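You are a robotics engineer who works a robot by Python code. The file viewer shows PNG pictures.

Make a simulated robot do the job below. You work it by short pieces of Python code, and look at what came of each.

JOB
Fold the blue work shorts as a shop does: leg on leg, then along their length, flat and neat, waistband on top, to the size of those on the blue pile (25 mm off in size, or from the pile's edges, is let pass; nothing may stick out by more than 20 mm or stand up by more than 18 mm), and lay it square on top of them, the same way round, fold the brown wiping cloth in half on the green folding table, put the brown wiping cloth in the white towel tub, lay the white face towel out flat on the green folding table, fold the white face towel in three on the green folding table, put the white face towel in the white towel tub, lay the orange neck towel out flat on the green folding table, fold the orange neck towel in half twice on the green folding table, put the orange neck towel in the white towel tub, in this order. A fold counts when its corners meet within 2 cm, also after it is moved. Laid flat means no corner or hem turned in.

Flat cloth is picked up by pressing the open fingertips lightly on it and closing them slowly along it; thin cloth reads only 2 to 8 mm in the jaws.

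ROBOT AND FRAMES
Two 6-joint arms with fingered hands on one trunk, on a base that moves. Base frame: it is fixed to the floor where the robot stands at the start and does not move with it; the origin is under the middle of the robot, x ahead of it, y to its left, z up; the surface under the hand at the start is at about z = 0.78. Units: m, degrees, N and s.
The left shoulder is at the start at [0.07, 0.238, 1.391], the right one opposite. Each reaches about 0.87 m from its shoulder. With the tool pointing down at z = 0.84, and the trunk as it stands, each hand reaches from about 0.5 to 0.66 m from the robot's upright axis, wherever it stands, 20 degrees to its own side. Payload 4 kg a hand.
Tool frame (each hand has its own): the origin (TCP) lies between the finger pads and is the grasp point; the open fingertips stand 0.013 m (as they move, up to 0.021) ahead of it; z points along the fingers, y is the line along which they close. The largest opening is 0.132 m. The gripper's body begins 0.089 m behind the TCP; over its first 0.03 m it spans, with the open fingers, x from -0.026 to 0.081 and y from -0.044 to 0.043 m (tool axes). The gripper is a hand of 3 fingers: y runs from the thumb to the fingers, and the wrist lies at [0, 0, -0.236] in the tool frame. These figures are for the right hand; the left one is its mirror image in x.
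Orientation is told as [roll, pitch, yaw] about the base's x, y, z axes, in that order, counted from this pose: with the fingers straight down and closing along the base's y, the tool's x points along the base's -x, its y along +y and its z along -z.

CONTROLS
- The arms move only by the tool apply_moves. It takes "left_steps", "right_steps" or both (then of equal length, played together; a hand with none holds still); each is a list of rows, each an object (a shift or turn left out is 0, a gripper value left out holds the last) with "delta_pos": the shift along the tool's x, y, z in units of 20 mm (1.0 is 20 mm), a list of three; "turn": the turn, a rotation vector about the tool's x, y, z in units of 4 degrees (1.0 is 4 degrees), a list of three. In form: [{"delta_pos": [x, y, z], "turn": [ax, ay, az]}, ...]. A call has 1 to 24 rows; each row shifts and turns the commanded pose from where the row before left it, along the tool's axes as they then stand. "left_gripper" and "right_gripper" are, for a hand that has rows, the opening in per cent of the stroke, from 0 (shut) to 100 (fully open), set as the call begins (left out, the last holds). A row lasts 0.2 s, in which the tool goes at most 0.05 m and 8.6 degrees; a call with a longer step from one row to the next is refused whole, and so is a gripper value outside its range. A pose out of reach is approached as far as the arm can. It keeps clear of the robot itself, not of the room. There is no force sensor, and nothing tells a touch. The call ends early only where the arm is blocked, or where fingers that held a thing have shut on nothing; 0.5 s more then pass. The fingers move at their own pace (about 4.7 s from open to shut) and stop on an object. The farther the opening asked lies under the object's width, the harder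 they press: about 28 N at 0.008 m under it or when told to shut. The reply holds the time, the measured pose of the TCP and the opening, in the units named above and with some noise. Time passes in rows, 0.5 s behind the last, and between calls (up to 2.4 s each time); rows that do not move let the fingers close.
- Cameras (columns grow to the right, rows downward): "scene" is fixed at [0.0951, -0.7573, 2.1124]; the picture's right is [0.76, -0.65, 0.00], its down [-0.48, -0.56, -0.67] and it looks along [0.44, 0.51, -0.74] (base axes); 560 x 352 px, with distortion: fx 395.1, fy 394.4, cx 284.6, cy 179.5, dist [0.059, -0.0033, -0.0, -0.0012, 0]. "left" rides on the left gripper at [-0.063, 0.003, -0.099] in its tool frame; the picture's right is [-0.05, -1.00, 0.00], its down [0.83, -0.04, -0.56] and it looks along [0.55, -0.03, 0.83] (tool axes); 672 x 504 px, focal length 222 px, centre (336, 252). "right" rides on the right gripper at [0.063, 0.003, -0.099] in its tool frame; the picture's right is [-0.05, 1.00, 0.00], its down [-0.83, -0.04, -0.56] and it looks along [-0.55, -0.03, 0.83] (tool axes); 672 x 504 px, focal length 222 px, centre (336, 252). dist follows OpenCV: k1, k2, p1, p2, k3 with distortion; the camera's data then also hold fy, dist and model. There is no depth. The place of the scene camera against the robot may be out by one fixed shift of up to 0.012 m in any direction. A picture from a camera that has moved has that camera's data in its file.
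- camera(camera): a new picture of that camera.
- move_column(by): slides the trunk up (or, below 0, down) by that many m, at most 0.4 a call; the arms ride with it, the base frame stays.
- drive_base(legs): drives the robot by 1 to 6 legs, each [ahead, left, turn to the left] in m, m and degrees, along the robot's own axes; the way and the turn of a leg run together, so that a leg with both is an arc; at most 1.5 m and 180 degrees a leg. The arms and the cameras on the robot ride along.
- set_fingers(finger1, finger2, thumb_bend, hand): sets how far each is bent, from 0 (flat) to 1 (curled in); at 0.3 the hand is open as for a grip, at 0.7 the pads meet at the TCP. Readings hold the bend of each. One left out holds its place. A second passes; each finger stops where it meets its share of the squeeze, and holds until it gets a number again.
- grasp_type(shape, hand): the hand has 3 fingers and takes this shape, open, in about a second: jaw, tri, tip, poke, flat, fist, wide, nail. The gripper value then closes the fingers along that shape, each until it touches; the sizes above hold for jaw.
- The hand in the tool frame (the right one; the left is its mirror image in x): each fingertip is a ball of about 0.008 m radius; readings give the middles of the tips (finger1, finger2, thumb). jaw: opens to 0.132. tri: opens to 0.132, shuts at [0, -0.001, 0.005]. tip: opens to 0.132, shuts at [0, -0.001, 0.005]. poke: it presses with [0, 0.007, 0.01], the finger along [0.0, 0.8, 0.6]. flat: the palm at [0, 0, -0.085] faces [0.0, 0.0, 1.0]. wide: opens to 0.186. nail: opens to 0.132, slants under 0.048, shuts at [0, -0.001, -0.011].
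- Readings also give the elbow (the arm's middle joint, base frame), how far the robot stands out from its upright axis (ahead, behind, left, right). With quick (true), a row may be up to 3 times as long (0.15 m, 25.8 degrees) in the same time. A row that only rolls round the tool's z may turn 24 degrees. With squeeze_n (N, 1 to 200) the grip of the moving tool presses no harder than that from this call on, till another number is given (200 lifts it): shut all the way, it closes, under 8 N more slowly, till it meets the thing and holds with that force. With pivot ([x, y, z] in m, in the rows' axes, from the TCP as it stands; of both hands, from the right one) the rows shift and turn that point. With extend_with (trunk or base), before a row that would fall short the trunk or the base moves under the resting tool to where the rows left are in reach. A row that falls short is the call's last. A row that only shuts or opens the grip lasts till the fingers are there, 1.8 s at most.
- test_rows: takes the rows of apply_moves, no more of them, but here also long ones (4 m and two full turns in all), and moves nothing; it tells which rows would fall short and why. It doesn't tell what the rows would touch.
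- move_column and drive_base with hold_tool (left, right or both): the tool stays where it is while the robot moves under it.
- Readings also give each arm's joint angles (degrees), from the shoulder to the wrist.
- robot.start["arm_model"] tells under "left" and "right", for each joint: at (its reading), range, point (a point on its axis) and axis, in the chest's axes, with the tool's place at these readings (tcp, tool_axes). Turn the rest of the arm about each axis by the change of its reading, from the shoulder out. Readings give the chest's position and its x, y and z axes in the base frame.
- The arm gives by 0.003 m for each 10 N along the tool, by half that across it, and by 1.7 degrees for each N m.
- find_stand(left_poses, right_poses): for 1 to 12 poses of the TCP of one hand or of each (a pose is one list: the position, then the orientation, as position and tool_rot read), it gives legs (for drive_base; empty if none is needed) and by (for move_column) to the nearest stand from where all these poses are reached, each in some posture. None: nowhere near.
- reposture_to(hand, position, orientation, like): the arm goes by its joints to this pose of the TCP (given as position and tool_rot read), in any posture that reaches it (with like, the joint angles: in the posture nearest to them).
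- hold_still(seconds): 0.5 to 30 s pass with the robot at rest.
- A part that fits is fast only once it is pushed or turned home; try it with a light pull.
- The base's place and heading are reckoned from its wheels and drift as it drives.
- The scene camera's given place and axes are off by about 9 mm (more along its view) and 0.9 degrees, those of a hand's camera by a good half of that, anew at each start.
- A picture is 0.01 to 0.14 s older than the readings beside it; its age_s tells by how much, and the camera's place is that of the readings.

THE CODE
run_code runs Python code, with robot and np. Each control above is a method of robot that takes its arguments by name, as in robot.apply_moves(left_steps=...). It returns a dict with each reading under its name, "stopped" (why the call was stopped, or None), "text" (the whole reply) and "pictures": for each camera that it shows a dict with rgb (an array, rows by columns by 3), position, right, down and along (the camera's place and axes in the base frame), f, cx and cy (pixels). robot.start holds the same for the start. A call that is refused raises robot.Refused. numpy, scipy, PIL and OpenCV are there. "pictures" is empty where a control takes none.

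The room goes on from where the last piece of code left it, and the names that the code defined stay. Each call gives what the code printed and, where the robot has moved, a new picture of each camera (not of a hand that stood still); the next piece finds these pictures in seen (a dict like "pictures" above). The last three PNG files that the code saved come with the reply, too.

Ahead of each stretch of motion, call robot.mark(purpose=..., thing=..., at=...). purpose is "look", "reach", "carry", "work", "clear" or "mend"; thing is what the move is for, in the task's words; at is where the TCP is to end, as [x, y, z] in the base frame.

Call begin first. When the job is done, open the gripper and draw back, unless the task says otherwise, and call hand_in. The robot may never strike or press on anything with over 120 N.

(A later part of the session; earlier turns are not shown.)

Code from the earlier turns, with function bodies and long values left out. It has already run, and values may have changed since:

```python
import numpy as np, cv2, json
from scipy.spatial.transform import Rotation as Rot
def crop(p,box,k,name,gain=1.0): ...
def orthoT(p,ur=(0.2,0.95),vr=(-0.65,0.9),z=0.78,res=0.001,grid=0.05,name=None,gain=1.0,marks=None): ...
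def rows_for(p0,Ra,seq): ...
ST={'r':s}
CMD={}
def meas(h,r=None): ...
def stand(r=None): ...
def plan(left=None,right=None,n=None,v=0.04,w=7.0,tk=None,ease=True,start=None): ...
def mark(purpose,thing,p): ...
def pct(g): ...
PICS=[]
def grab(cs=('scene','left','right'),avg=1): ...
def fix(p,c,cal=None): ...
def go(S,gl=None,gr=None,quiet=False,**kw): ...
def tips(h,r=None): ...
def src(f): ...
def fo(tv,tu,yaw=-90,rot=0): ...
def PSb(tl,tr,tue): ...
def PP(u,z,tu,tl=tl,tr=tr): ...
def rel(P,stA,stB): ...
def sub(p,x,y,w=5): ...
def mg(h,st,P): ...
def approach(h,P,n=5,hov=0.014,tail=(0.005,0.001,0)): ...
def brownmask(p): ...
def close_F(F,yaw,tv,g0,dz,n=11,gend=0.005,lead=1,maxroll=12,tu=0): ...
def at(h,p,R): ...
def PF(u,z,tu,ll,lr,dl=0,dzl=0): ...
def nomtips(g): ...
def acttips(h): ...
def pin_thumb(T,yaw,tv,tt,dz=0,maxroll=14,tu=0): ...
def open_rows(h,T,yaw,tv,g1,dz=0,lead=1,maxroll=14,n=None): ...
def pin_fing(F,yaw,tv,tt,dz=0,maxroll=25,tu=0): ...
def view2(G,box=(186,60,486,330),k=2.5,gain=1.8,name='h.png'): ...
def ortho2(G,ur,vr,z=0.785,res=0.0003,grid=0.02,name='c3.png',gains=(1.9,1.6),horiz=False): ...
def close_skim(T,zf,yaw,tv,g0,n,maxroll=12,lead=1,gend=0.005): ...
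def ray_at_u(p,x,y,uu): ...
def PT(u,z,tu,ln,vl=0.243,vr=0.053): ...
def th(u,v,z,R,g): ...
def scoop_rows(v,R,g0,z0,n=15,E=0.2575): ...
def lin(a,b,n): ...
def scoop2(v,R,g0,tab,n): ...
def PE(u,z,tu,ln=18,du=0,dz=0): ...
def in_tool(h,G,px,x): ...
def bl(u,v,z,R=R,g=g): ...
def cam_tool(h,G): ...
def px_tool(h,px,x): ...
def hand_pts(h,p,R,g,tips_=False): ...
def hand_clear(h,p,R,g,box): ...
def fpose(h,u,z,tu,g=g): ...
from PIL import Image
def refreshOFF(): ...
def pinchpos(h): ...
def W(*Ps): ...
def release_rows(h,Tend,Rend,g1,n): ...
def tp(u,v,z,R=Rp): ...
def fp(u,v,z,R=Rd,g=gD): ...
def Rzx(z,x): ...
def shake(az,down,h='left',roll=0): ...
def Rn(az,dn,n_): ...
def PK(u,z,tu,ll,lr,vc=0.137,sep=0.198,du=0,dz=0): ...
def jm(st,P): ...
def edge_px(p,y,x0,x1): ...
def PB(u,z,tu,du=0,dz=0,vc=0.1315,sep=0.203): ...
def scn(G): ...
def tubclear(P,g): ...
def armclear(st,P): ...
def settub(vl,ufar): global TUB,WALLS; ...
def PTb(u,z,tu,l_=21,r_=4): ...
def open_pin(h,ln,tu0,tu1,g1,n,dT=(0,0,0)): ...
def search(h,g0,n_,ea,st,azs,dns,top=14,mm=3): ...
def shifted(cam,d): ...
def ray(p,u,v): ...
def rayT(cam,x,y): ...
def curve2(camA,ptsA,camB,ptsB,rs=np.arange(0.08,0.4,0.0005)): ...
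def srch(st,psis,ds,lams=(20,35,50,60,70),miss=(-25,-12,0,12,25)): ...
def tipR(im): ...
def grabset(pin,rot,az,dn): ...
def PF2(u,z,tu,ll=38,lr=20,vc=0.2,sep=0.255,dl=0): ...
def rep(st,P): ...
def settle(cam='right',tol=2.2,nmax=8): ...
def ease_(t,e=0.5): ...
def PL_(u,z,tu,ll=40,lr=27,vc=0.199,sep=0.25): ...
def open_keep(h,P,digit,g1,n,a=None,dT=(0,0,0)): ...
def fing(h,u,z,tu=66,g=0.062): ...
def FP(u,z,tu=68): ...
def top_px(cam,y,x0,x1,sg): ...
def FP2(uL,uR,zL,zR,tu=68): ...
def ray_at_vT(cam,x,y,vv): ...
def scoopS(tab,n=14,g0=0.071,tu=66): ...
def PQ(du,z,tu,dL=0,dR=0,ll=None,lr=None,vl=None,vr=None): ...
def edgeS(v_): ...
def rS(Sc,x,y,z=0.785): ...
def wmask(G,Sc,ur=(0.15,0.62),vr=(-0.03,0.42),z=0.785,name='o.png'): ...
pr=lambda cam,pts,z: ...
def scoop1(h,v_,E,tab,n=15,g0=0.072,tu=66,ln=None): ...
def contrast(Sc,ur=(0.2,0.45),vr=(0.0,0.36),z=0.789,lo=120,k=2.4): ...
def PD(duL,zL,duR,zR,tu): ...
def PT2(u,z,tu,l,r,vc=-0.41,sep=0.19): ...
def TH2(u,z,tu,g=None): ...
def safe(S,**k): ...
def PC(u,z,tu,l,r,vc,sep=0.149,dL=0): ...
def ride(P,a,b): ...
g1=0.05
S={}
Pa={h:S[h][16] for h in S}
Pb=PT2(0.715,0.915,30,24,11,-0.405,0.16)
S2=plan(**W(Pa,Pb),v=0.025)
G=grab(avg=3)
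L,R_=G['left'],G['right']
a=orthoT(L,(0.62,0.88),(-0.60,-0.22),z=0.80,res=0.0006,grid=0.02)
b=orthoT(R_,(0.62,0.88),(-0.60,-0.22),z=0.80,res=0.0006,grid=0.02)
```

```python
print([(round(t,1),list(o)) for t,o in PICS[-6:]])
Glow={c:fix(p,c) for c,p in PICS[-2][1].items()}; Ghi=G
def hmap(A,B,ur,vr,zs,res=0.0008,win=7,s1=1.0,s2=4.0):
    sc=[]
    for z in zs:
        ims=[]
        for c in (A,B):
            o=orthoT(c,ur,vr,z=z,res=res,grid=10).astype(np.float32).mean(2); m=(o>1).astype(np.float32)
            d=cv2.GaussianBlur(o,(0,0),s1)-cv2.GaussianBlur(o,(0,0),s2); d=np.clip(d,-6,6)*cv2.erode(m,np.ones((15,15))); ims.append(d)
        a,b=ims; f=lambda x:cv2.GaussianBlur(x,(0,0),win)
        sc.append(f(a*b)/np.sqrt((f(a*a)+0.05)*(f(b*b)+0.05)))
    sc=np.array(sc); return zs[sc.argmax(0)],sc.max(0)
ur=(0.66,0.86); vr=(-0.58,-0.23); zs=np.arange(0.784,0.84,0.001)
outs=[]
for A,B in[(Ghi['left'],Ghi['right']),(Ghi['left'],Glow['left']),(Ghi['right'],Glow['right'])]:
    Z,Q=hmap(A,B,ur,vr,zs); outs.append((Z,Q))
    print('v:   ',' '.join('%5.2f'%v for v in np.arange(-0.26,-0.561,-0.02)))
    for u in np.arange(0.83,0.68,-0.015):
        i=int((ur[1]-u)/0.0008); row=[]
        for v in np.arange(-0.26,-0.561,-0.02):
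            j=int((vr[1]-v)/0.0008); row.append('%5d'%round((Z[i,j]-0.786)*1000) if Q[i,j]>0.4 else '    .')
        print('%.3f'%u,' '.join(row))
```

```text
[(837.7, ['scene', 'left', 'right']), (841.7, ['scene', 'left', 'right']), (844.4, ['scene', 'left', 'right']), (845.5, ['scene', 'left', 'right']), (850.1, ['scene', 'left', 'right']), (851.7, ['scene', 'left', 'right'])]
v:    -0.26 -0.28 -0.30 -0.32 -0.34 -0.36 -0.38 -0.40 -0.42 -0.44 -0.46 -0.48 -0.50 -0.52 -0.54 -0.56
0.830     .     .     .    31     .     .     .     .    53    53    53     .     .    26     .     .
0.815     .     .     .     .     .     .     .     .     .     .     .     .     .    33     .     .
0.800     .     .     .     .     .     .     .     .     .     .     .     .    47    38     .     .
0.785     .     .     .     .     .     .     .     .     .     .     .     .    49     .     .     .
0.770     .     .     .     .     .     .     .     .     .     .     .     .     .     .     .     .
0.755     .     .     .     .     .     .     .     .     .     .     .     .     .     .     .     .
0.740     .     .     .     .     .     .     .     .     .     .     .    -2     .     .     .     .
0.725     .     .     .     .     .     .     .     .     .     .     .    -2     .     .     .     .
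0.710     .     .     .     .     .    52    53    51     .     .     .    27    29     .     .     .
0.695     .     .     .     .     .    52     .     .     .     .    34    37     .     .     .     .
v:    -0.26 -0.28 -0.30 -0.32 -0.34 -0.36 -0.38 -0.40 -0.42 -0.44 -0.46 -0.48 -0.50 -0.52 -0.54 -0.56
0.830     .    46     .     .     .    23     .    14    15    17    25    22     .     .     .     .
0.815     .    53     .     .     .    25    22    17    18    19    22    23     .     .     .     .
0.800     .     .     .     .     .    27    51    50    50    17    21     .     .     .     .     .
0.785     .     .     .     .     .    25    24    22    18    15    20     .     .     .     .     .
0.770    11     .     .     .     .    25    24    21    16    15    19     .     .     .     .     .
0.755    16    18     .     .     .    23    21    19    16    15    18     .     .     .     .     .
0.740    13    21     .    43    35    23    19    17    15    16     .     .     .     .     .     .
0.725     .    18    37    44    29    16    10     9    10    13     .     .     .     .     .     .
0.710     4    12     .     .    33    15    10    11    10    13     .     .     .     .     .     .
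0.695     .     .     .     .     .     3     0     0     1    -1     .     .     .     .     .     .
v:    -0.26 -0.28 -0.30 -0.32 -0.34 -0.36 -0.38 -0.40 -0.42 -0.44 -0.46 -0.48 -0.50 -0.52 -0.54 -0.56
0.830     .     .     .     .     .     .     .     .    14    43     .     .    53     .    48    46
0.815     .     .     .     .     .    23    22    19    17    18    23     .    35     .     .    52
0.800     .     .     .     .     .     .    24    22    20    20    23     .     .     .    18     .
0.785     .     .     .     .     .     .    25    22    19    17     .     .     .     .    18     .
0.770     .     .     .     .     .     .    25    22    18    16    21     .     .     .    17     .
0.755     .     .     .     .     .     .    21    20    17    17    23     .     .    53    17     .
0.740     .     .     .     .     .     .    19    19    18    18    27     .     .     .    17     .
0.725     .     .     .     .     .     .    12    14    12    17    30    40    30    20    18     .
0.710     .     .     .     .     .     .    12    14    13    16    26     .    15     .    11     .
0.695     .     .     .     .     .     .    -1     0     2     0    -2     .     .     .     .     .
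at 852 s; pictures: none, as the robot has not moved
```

```python
Ll,Rl=Glow['left'],Glow['right']
for z in(0.795,0.81,0.825): print(z,'L low',pr(Ll,[(370,130),(365,190),(346,240),(342,258),(360,276),(383,280),(348,240),(340,310),(285,306)],z))
for z in(0.795,0.81,0.825): print(z,'R low',pr(Rl,[(268,100),(283,185),(310,240),(313,265),(293,285),(305,308),(390,294)],z))
crop(Rl,(240,150,440,330),5,'a.png',gain=1.3)
st=stand()
def THP(uL,vL_,zL,uR,vR_,zR,tu,l,r,g):
    Rl_,Rr_=fo(-l,tu),fo(r,tu); t=nomtips(g)[2]
    return {'left':(np.array([uL,vL_,zL])-Rl_@t,Rl_),'right':(np.array([uR,vR_,zR])-Rr_@t,Rr_)}
for (u,sep,z,tu,l,r,g) in [(0.75,0.15,0.805,50,22,10,0.04),(0.75,0.19,0.815,50,16,6,0.04),(0.75,0.23,0.822,50,10,2,0.04),(0.75,0.23,0.822,50,5,-2,0.04),(0.75,0.23,0.822,50,0,-5,0.04),(0.75,0.24,0.822,50,0,-5,0.003),(0.81,0.24,0.88,55,5,-2,0.003),(0.76,0.24,0.812,45,5,-2,0.003),(0.76,0.24,0.812,45,0,-5,0.003)]:
    P=THP(u,-0.405+sep/2,z,u,-0.405-sep/2,z,tu,l,r,g); print((u,sep,z,tu,l,r,g),rep(st,P),armclear(st,P),tubclear(P,g))
```

```text
0.795 L low [[0.722, -0.392], [0.722, -0.356], [0.734, -0.323], [0.736, -0.31], [0.721, -0.3], [0.705, -0.3], [0.732, -0.323], [0.735, -0.271], [0.791, -0.259]]
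0.81 L low [[0.715, -0.386], [0.715, -0.355], [0.725, -0.325], [0.727, -0.313], [0.714, -0.304], [0.7, -0.305], [0.724, -0.325], [0.727, -0.279], [0.776, -0.268]]
0.825 L low [[0.707, -0.38], [0.708, -0.353], [0.717, -0.327], [0.719, -0.317], [0.707, -0.309], [0.694, -0.31], [0.716, -0.327], [0.718, -0.287], [0.761, -0.277]]
0.795 R low [[0.719, -0.405], [0.72, -0.446], [0.733, -0.482], [0.733, -0.5], [0.717, -0.51], [0.723, -0.532], [0.81, -0.556]]
0.81 R low [[0.713, -0.409], [0.715, -0.444], [0.726, -0.476], [0.726, -0.492], [0.712, -0.501], [0.717, -0.52], [0.793, -0.541]]
0.825 R low [[0.708, -0.412], [0.709, -0.443], [0.719, -0.47], [0.719, -0.484], [0.706, -0.492], [0.711, -0.508], [0.777, -0.527]]
(0.75, 0.15, 0.805, 50, 22, 10, 0.04) l:[50, -12, 43, 15, -44, -11] m6 r:[46, -9, 52, 2, -48, -2] m8 ('cab', 0.033) {'near': 0.036, 'left': 0.025, 'right': 0.048, 'far': 0.062, 'floor': 0.015}
(0.75, 0.19, 0.815, 50, 16, 6, 0.04) l:[48, -12, 49, 5, -47, -3] m5 r:[45, -8, 55, -3, -51, 1] m8 ('cab', 0.031) {'near': 0.04, 'left': 0.025, 'right': 0.042, 'far': 0.064, 'floor': 0.025}
(0.75, 0.23, 0.822, 50, 10, 2, 0.04) l:[47, -13, 52, -4, -49, 3] m4 r:[45, -8, 57, -7, -52, 4] m9 ('cab', 0.028) {'near': 0.044, 'left': 0.025, 'right': 0.035, 'far': 0.067, 'floor': 0.033}
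(0.75, 0.23, 0.822, 50, 5, -2, 0.04) l:[48, -15, 51, -14, -49, 9] m2 r:[46, -10, 56, -15, -52, 8] m7 ('pile', 0.042) {'near': 0.044, 'left': 0.032, 'right': 0.036, 'far': 0.068, 'floor': 0.033}
(0.75, 0.23, 0.822, 50, 0, -5, 0.04) l:[49, -17, 48, -23, -49, 16] m0 r:[46, -11, 54, -20, -52, 12] m6 ('pile', 0.045) {'near': 0.044, 'left': 0.036, 'right': 0.037, 'far': 0.068, 'floor': 0.033}
(0.75, 0.24, 0.822, 50, 0, -5, 0.003) l:[45, -17, 53, -23, -50, 14] m0 r:[43, -11, 58, -20, -52, 11] m5 ('pile', 0.033) {'near': 0.026, 'left': 0.025, 'right': 0.026, 'far': 0.088, 'floor': 0.031}
(0.81, 0.24, 0.88, 55, 5, -2, 0.003) l:[59, -13, 35, -13, -40, 12] m6 r:[56, -8, 41, -15, -44, 11] m11 ('cab', 0.036) {'near': 0.1, 'left': 0.038, 'right': 0.043, 'far': 0.055, 'floor': 0.088}
(0.76, 0.24, 0.812, 45, 5, -2, 0.003) l:[51, -14, 43, -12, -50, 10] m4 r:[49, -9, 48, -13, -53, 8] m9 ('cab', 0.037) {'near': 0.039, 'left': 0.018, 'right': 0.025, 'far': 0.075, 'floor': 0.022}
(0.76, 0.24, 0.812, 45, 0, -5, 0.003) l:[53, -16, 40, -21, -50, 16] m2 r:[49, -10, 47, -19, -53, 12] m8 ('cab', 0.048) {'near': 0.039, 'left': 0.024, 'right': 0.026, 'far': 0.075, 'floor': 0.022}
at 852 s; pictures: a.png
```

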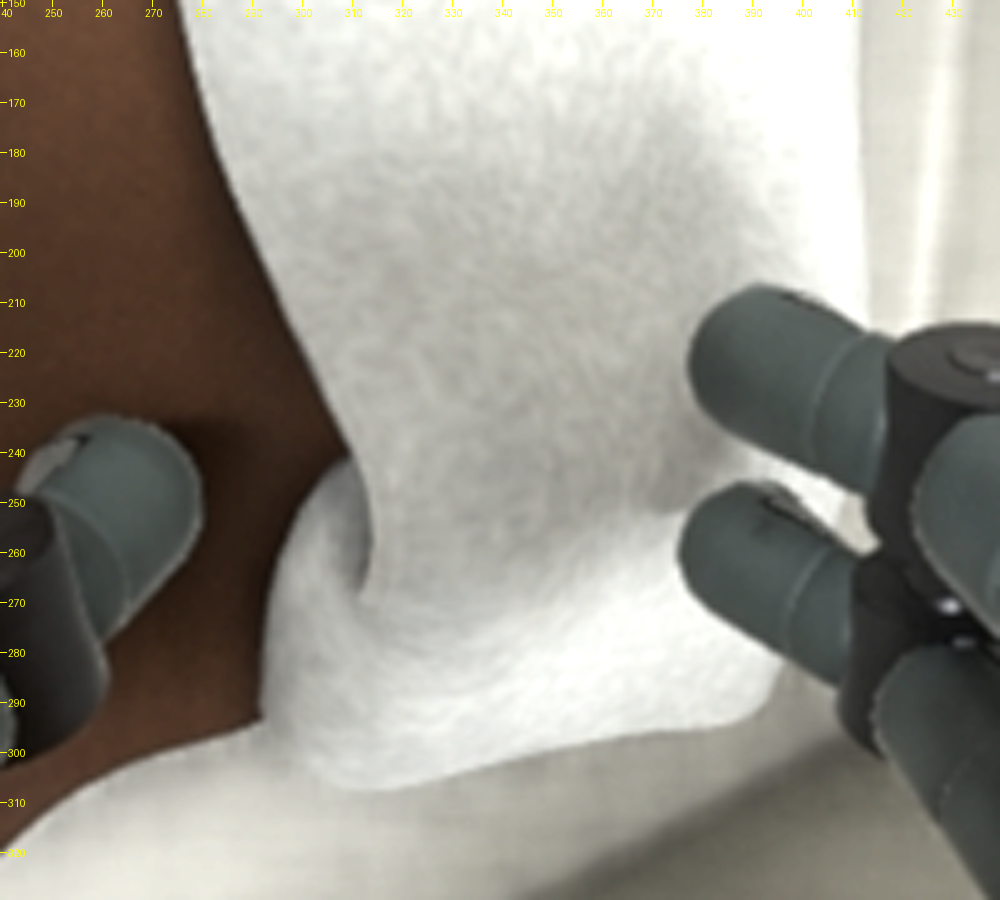

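```python
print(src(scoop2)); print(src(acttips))
g1=0.05
def TP(uL,uR,z,tu,g=0.05,vL_=-0.3305,vR_=-0.4765,l=24,r=11): return THP(uL,vL_,z,uR,vR_,z,tu,l,r,g)
Ps=[TP(0.690,0.693,0.835,31),TP(0.696,0.699,0.812,33),TP(0.708,0.711,0.806,37),TP(0.725,0.728,0.8055,43),TP(0.742,0.745,0.806,48)]
for P in Ps: print(tubclear(P,g1),jm(stand(),P))
S=plan(**W(*Ps),v=0.016); safe(S)
mark('mend','white face towel',Ps[-1]['left'][0])
r=go(S)
G=grab(avg=2); L,R_=G['left'],G['right']
for h in S: print(tips(h))
```

```text
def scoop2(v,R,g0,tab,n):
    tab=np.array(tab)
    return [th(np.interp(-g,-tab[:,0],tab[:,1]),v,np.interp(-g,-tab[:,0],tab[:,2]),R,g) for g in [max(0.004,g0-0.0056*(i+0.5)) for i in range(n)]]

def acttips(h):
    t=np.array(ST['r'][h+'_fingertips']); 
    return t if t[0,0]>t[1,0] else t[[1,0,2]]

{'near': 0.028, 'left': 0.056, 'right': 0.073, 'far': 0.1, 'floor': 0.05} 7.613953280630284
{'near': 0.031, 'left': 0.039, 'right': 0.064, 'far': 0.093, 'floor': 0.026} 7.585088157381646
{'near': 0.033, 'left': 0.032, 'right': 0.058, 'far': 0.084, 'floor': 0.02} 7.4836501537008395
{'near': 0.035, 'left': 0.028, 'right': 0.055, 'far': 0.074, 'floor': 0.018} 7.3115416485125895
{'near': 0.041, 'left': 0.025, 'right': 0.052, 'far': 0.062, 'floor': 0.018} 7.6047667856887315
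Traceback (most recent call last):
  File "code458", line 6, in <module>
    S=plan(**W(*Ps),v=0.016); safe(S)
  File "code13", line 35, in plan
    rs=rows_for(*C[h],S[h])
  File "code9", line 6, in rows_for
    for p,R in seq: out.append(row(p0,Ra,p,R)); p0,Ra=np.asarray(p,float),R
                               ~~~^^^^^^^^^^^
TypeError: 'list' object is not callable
at 852 s; pictures: none, as the robot has not moved
```

```python
import linecache,re
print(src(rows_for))
found=[]
for k,v in list(linecache.cache.items()):
    if k.startswith('code') and len(v)>=3:
        txt=''.join(v[2])
        if re.search(r'^def row\(',txt,re.M): found.append(k); i=txt.index('def row('); print(k,txt[i:i+400])
print(found); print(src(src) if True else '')
```

```text
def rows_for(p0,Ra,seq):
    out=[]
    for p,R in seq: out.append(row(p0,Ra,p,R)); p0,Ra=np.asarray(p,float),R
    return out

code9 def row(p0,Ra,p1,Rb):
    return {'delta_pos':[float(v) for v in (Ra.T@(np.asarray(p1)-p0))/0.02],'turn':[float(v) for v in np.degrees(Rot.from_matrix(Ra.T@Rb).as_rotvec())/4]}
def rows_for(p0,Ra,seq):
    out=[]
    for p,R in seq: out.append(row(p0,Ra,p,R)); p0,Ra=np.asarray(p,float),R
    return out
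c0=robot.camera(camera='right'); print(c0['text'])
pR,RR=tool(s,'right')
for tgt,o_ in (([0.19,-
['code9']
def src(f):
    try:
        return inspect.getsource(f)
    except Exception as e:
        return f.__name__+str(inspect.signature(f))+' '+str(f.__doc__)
at 852 s; pictures: none, as the robot has not moved
```

```python
def row(p0,Ra,p1,Rb):
    return {'delta_pos':[float(v) for v in (Ra.T@(np.asarray(p1)-p0))/0.02],'turn':[float(v) for v in np.degrees(Rot.from_matrix(Ra.T@Rb).as_rotvec())/4]}
alldefs=set()
for k,v in list(linecache.cache.items()):
    if k.startswith('code') and len(v)>=3: alldefs|=set(re.findall(r'^def (\w+)\(',''.join(v[2]),re.M))
print('shadowed:',[n for n in alldefs if not callable(globals().get(n))])
S=plan(**W(*Ps),v=0.016); safe(S)
mark('mend','white face towel',Ps[-1]['left'][0])
r=go(S)
G=grab(avg=2); L,R_=G['left'],G['right']
for h in S: print(tips(h))
```

```text
shadowed: ['PL2']
rows 14 tight: {'left j2': (7.325, 10), 'right j2': (9.119, 10), 'right cab': (0.027, 0), 'left tub': (-0.027, 11), 'right tub': (-0.024, 13), 'arms': (0.048, 13), 'right pile': (0.047, 13)}
every row is in reach
left at [ 0.7613 -0.3269  0.8343] off cmd mm [-0.4  2.   1. ] gap 0.0509 bend [0.55, 0.55, 0.55] q [49.5, -10.9, 0.0, 46.0, 17.4, -48.4, -11.2]
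right at [ 0.7641 -0.4754  0.8346] off cmd mm [-0.4  1.9  1.1] gap 0.0506 bend [0.55, 0.55, 0.55] q [46.5, -8.7, 0.0, 53.8, 3.0, -52.2, -2.5]
stand [-0.044 -0.359 -0.3    1.16 ] clock 855.5 stopped None
[[ 0.7845 -0.3392  0.8593]
 [ 0.7904 -0.3185  0.8517]
 [ 0.7412 -0.3286  0.8068]]
[[ 0.7882 -0.4628  0.8577]
 [ 0.7919 -0.4861  0.8546]
 [ 0.7434 -0.4749  0.8066]]
at 856 s; pictures: scene, right, left
```

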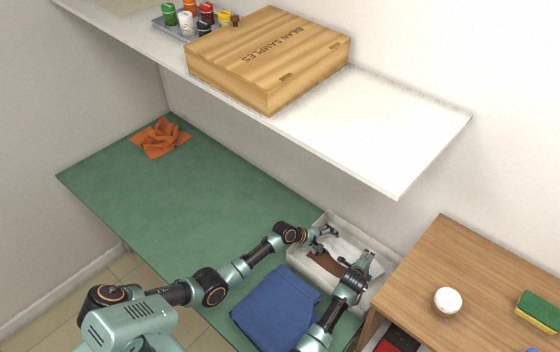

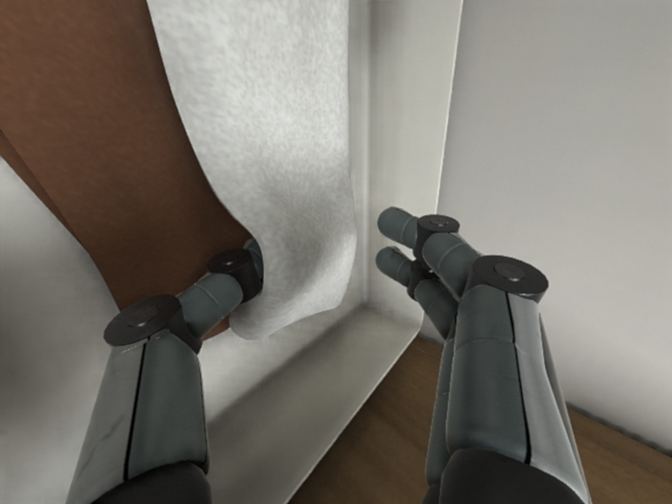

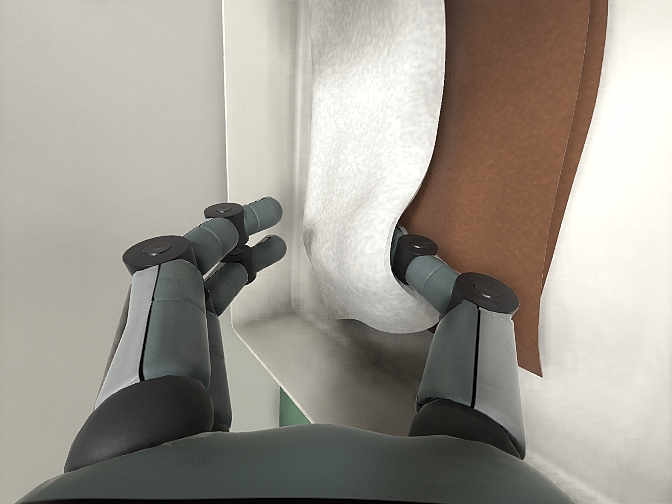

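```python
crop(L,(300,150,480,350),5,'a.png',gain=1.0);crop(R_,(190,150,370,350),5,'b.png',gain=1.2)
for z in(0.815,0.825,0.832): print(z,pr(L,[(445,50),(440,130),(420,185),(398,222),(391,255),(398,282)],z),pr(R_,[(160,50),(185,130),(215,190),(255,235),(264,265),(260,295)],z))
print(pr(L,[(310,10),(313,100),(303,215),(330,318)],0.805),pr(R_,[(349,10),(350,130),(356,240),(340,303)],0.805))
```

```text
0.815 [[0.72, -0.406], [0.718, -0.376], [0.724, -0.355], [0.733, -0.337], [0.735, -0.32], [0.73, -0.307]] [[0.718, -0.398], [0.718, -0.419], [0.723, -0.44], [0.735, -0.461], [0.736, -0.477], [0.731, -0.492]]
0.825 [[0.715, -0.4], [0.713, -0.373], [0.719, -0.353], [0.727, -0.338], [0.729, -0.322], [0.724, -0.311]] [[0.715, -0.402], [0.715, -0.421], [0.719, -0.439], [0.73, -0.458], [0.731, -0.472], [0.726, -0.485]]
0.832 [[0.712, -0.395], [0.71, -0.37], [0.715, -0.352], [0.723, -0.338], [0.725, -0.324], [0.72, -0.313]] [[0.713, -0.404], [0.713, -0.422], [0.717, -0.438], [0.727, -0.456], [0.728, -0.469], [0.723, -0.481]]
[[0.826, -0.481], [0.819, -0.421], [0.829, -0.337], [0.79, -0.261]] [[0.82, -0.356], [0.818, -0.415], [0.821, -0.492], [0.799, -0.54]]
at 856 s; pictures: a.png, b.png
```

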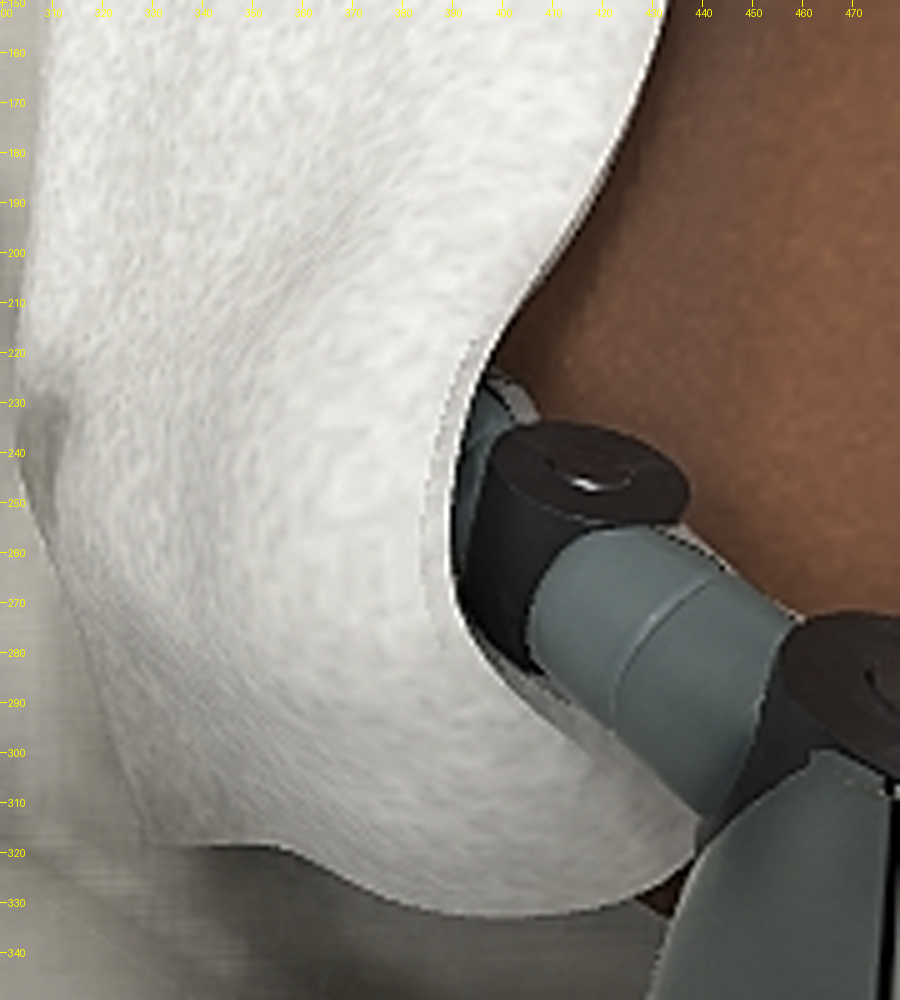

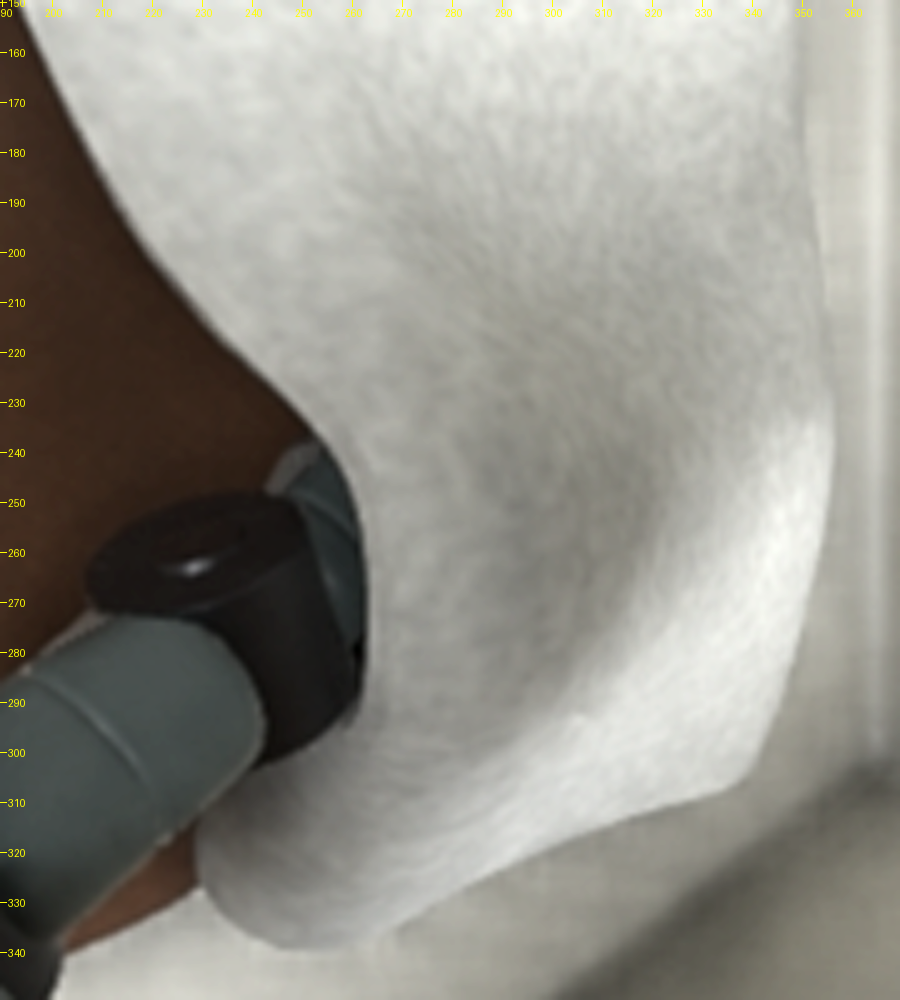

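```python
def close_pin(h,g0,n,dT=(0,0,0),R1=None):
    p,R=CMD[h]; T0=p+R@nomtips(g0)[2]; out=[]
    for i in range(n):
        g=max(0.003,g0-0.0056*(i+0.5)); k=min(1,(i+1)/max(1,n-3))
        Ri=R if R1 is None else R@Rot.from_rotvec(Rot.from_matrix(R.T@R1).as_rotvec()*k).as_matrix()
        out.append((T0+np.array(dT)*k-Ri@nomtips(g)[2],Ri))
    return out
S={h:close_pin(h,0.05,13,(0.005,0,0.006)) for h in('left','right')}
safe(S); print(tubclear({h:S[h][-1] for h in S},0.003))
r=go(S,gl=0,gr=0)
G=grab(avg=2); L,R_=G['left'],G['right']
refreshOFF()
for h in S: print(tips(h),pinchpos(h))
```

```text
rows 13 tight: {'left j2': (6.46, 8), 'left tub': (-0.039, 8), 'right j2': (8.183, 8), 'right cab': (0.033, 12), 'right pile': (0.036, 8), 'right tub': (-0.036, 8), 'arms': (0.048, 12), 'left pile': (0.043, 8)}
every row is in reach
{'near': 0.026, 'left': 0.02, 'right': 0.048, 'far': 0.086, 'floor': 0.021}
left at [ 0.7506 -0.3275  0.8222] off cmd mm [-0.4  1.4  0.3] gap 0.0 bend [0.7, 0.71, 0.68] q [46.2, -11.2, 0.0, 49.5, 16.9, -48.7, -11.4]
right at [ 0.7537 -0.4754  0.823 ] off cmd mm [-0.1  1.8  0.9] gap 0.0 bend [0.7, 0.7, 0.68] q [43.6, -8.9, 0.0, 56.8, 2.7, -52.3, -2.8]
stand [-0.045 -0.359 -0.3    1.16 ] clock 860.7 stopped None
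[[ 0.7554 -0.3407  0.827 ]
 [ 0.7623 -0.3188  0.8197]
 [ 0.7441 -0.3294  0.8092]] [ 0.7514 -0.3296  0.8163]
[[ 0.7609 -0.4624  0.8252]
 [ 0.7644 -0.4858  0.8232]
 [ 0.7483 -0.4743  0.81  ]] [ 0.7555 -0.4742  0.8171]
at 861 s; pictures: scene, right, left
```

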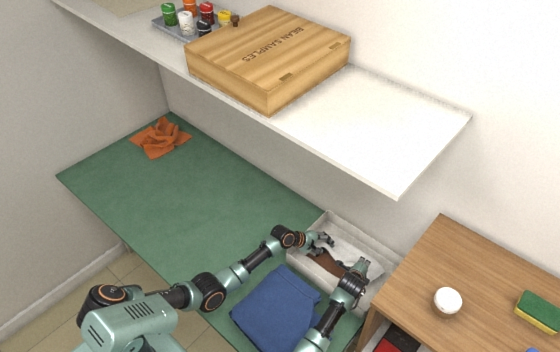

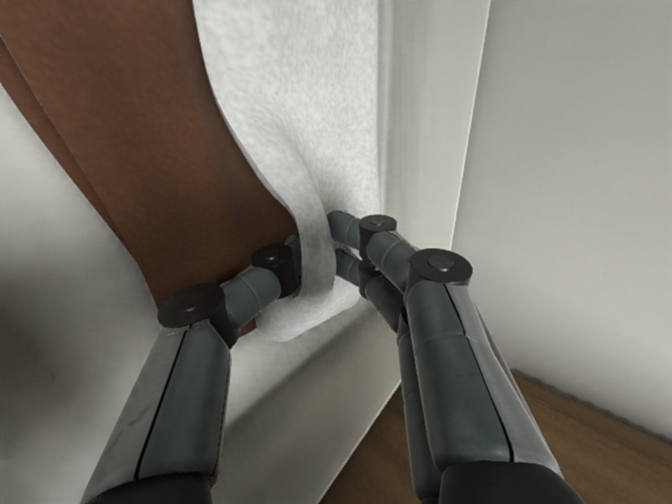

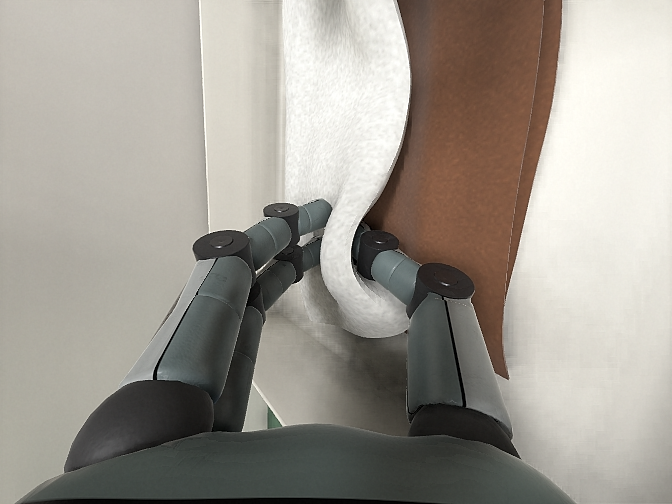

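```python
Ps=[PC(u,z,tu,24,11,-0.404,sep=0.148,dL=-0.004) for u,z,tu in [(0.766,0.838,50),(0.785,0.865,52),(0.798,0.893,54)]]
S=plan(**W(*Ps),v=0.014); safe(S)
mark('mend','white face towel',Ps[-1]['left'][0])
r=go(S)
G=grab(avg=2); L,R_=G['left'],G['right']
crop(G['scene'],(280,170,420,320),7,'c.png')
```

```text
rows 9 tight: {'left j2': (6.591, 0), 'left pile': (0.047, 0), 'left tub': (-0.034, 0), 'right j2': (8.361, 0), 'right cab': (0.031, 8), 'right pile': (0.037, 0), 'right tub': (-0.032, 0), 'arms': (0.049, 0)}
every row is in reach
left at [ 0.7923 -0.3264  0.8996] off cmd mm [-0.2  1.5  0.8] gap 0.0 bend [0.7, 0.71, 0.68] q [55.5, -10.7, 0.0, 43.8, 18.2, -46.6, -12.1]
right at [ 0.7961 -0.4773  0.8995] off cmd mm [0.5 2.  0.8] gap 0.0 bend [0.7, 0.7, 0.68] q [52.6, -8.3, 0.0, 51.4, 3.8, -50.2, -2.9]
stand [-0.044 -0.359 -0.3    1.16 ] clock 863.0 stopped None
at 863 s; pictures: scene, right, left, c.png
```

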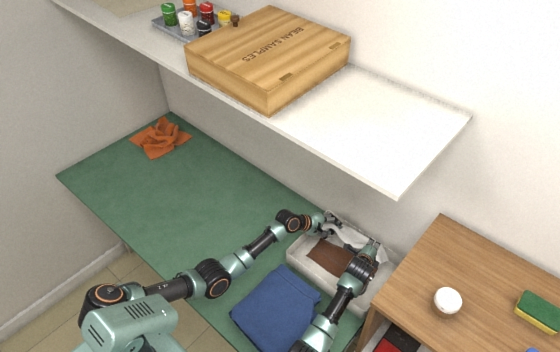

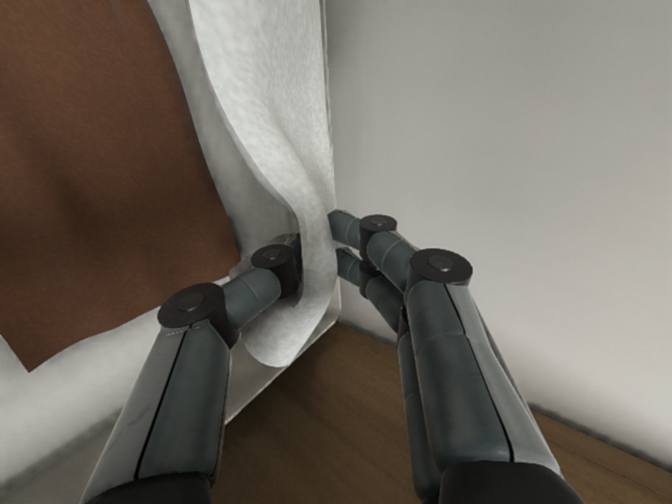

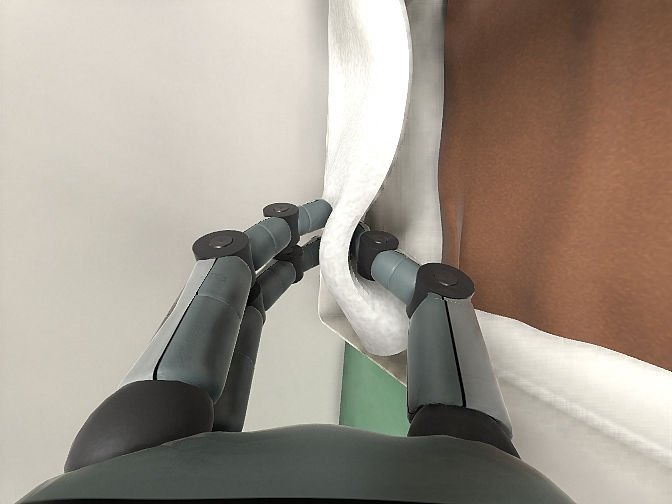

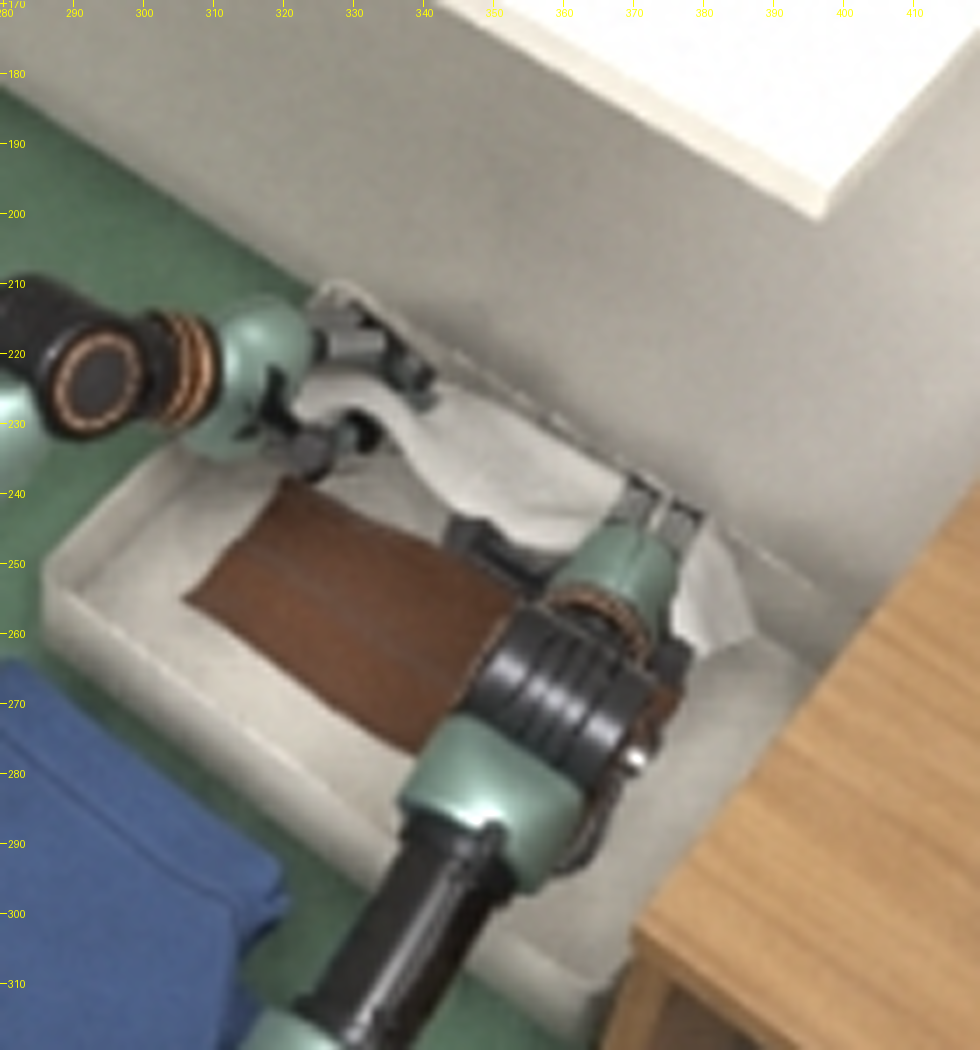

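```python
Pl=at('left',[0.794,-0.308,0.893],fo(-18,54))
S=plan(left=[Pl],v=0.005); S={'left':[CMD['left']]*3+S['left']}
safe(S); print(tubclear({'left':Pl},0.003))
mark('mend','white face towel',Pl[0])
r=go(S,gl=0,squeeze_n=3)
G=grab(avg=2); L,R_=G['left'],G['right']
crop(G['scene'],(280,170,420,320),7,'c.png')
```

```text
rows 9 tight: {'left j2': (8.075, 8), 'left tub': (0.034, 0)}
every row is in reach
{'near': 0.093, 'left': 0.053, 'right': 0.242, 'far': 0.073, 'floor': 0.096}
left at [ 0.7922 -0.3081  0.8997] off cmd mm [-0.2 -1.7  0.8] gap 0.0 bend [0.69, 0.7, 0.68] q [53.5, -11.4, 0.0, 48.2, 9.0, -47.8, -5.8]
right at [ 0.7958 -0.4738  0.8993] off cmd mm [0.1 5.5 0.6] gap 0.0 bend [0.7, 0.7, 0.68] q [52.6, -8.5, 0.0, 51.3, 4.1, -50.1, -2.9]
stand [-0.044 -0.359 -0.3    1.16 ] clock 865.9 stopped None
at 866 s; pictures: scene, right, left, c.png
```

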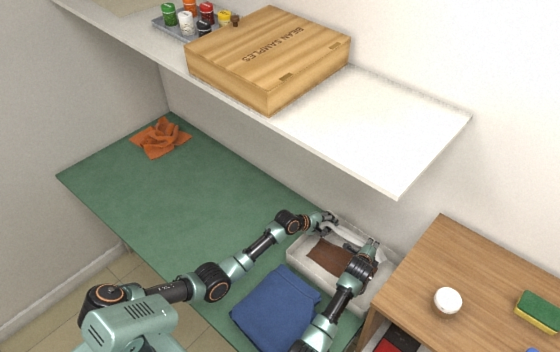

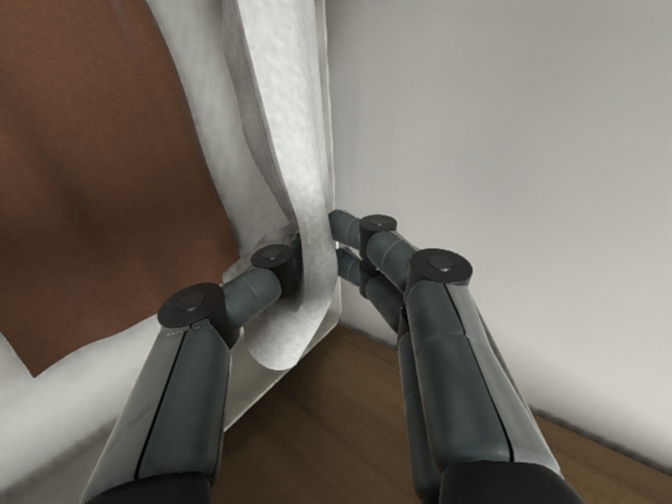

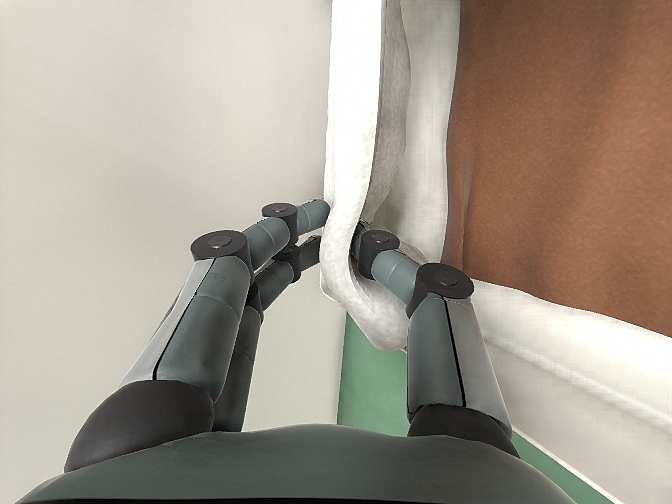

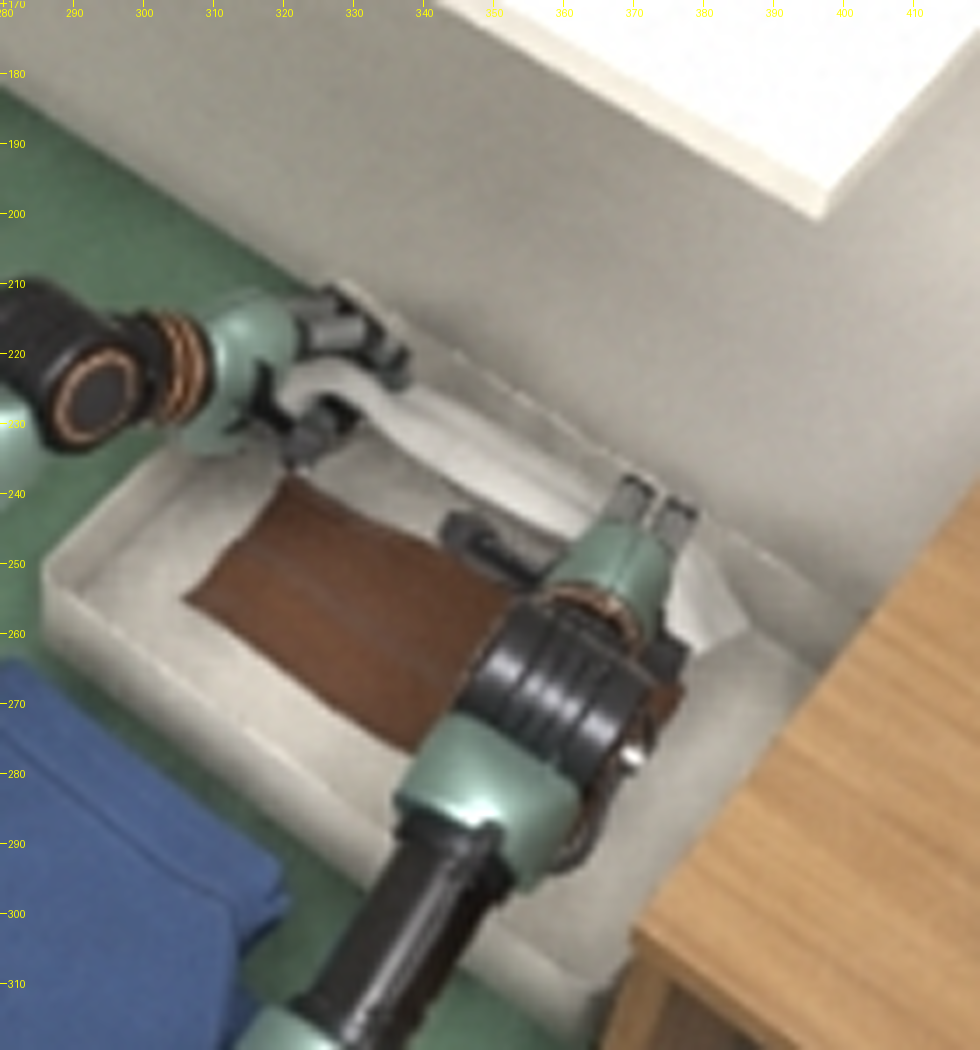

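```python
for h in('left','right'):
    p,R=meas(h); print(h,np.degrees(Rot.from_matrix(CMD[h][1].T@R).as_rotvec()).round(2),((p-CMD[h][0])*1000).round(1), np.array(ST['r'][h+'_fingertips']).round(4).tolist())
print(ST['r']['text'][-1500:])
crop(L,(290,150,480,380),4,'a.png',gain=1.0)
crop(fix(PICS[-2][1]['left'],'left'),(290,150,480,380),4,'b.png',gain=1.0)
```

```text
left [ 0.09 -0.33 -0.18] [-0.2 -1.7  0.8] [[-0.0118, 0.008, 0.007], [0.0122, 0.0067, 0.0076], [-0.0007, -0.0147, 0.0062]]
right [0.22 0.34 0.2 ] [0.1 5.5 0.6] [[0.0121, 0.0065, 0.0063], [-0.0127, 0.0068, 0.0076], [0.0003, -0.0133, 0.0048]]
clock: 865.9
left_position: [0.8256, -0.2021, 0.8997]
left_tool_rot: [55.3, -10.8, -97.4]
left_finger_gap: 0.0
left_shape: jaw
left_bend: [0.69, 0.7, 0.68]
left_fingertips: [[-0.0118, 0.008, 0.007], [0.0122, 0.0067, 0.0076], [-0.0007, -0.0147, 0.0062]]
left_joint angles: [53.5, -11.4, 0.0, 48.2, 9.0, -47.8, -5.8]
left_elbow: [0.317, -0.146, 0.997]
right_position: [0.8508, -0.3659, 0.8993]
right_tool_rot: [54.3, 6.8, -73.4]
right_finger_gap: 0.0
right_shape: jaw
right_bend: [0.7, 0.7, 0.68]
right_fingertips: [[0.0121, 0.0065, 0.0063], [-0.0127, 0.0068, 0.0076], [0.0003, -0.0133, 0.0048]]
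right_joint angles: [52.6, -8.5, 0.0, 51.3, 4.1, -50.1, -2.9]
right_elbow: [0.363, -0.508, 0.991]
left joints allow a turn about the tool's z of: [160.0, -170.0]
trunk travel left (down, up): [-0.606, 0.334]
robot x, y, heading: [0.001, -0.3598, 7.2]
stands out: [0.86, 0.24, 0.3, 0.3]
chest position: [0.0061, -0.3613, 1.1599]
chest axes: [[0.9921, 0.1253, -0.004], [-0.1253, 0.9921, 0.0001], [0.004, 0.0004, 1.0]]
at 866 s; pictures: a.png, b.png
```

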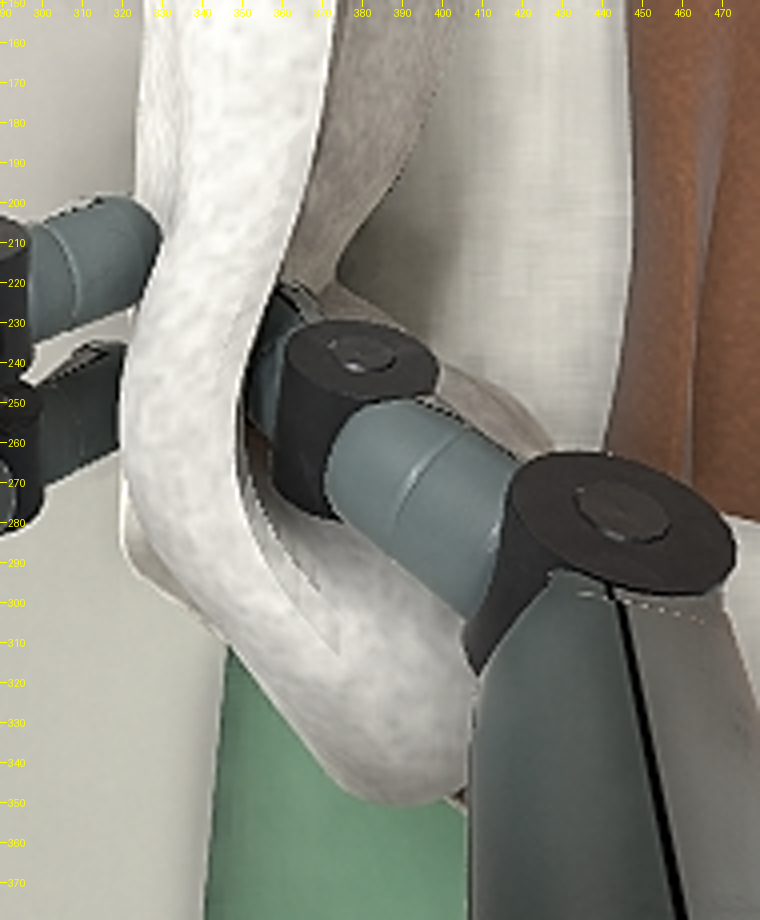

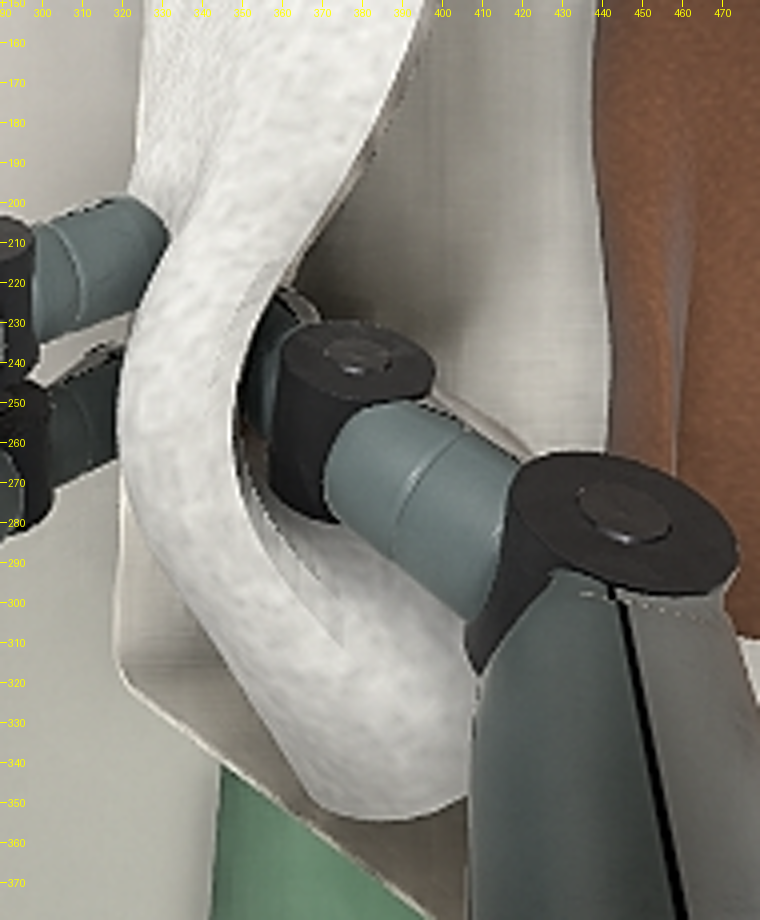

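```python
Pl=at('left',[0.794,-0.298,0.893],fo(-16,54))
S=plan(left=[Pl],v=0.004); S={'left':[CMD['left']]*3+S['left']}
safe(S)
r=go(S,gl=0,squeeze_n=1)
G=grab(avg=2); L,R_=G['left'],G['right']
for h in('left','right'):
    p,R=meas(h); print(h,np.degrees(Rot.from_matrix(CMD[h][1].T@R).as_rotvec()).round(2),((p-CMD[h][0])*1000).round(1), np.array(ST['r'][h+'_fingertips']).round(4).tolist())
crop(L,(290,150,480,380),4,'a.png',gain=1.0)
```

```text
rows 7 tight: {'left j2': (8.029, 6), 'left tub': (0.036, 4)}
every row is in reach
left at [ 0.7918 -0.2985  0.8996] off cmd mm [-0.5 -1.9  0.7] gap 0.0 bend [0.69, 0.7, 0.69] q [52.7, -11.2, 0.0, 49.8, 6.9, -48.4, -4.5]
right at [ 0.7958 -0.4735  0.8995] off cmd mm [0.2 5.8 0.8] gap 0.0 bend [0.7, 0.7, 0.68] q [52.6, -8.5, 0.0, 51.3, 4.1, -50.1, -2.9]
stand [-0.044 -0.359 -0.3    1.16 ] clock 868.2 stopped None
left [-0.07 -0.6  -0.28] [-0.5 -1.9  0.7] [[-0.0118, 0.008, 0.007], [0.0122, 0.0067, 0.0076], [0.0003, -0.0148, 0.0064]]
right [0.22 0.34 0.2 ] [0.2 5.8 0.8] [[0.0121, 0.0065, 0.0063], [-0.0127, 0.0068, 0.0076], [0.0003, -0.0133, 0.0048]]
at 868 s; pictures: scene, left, a.png
```

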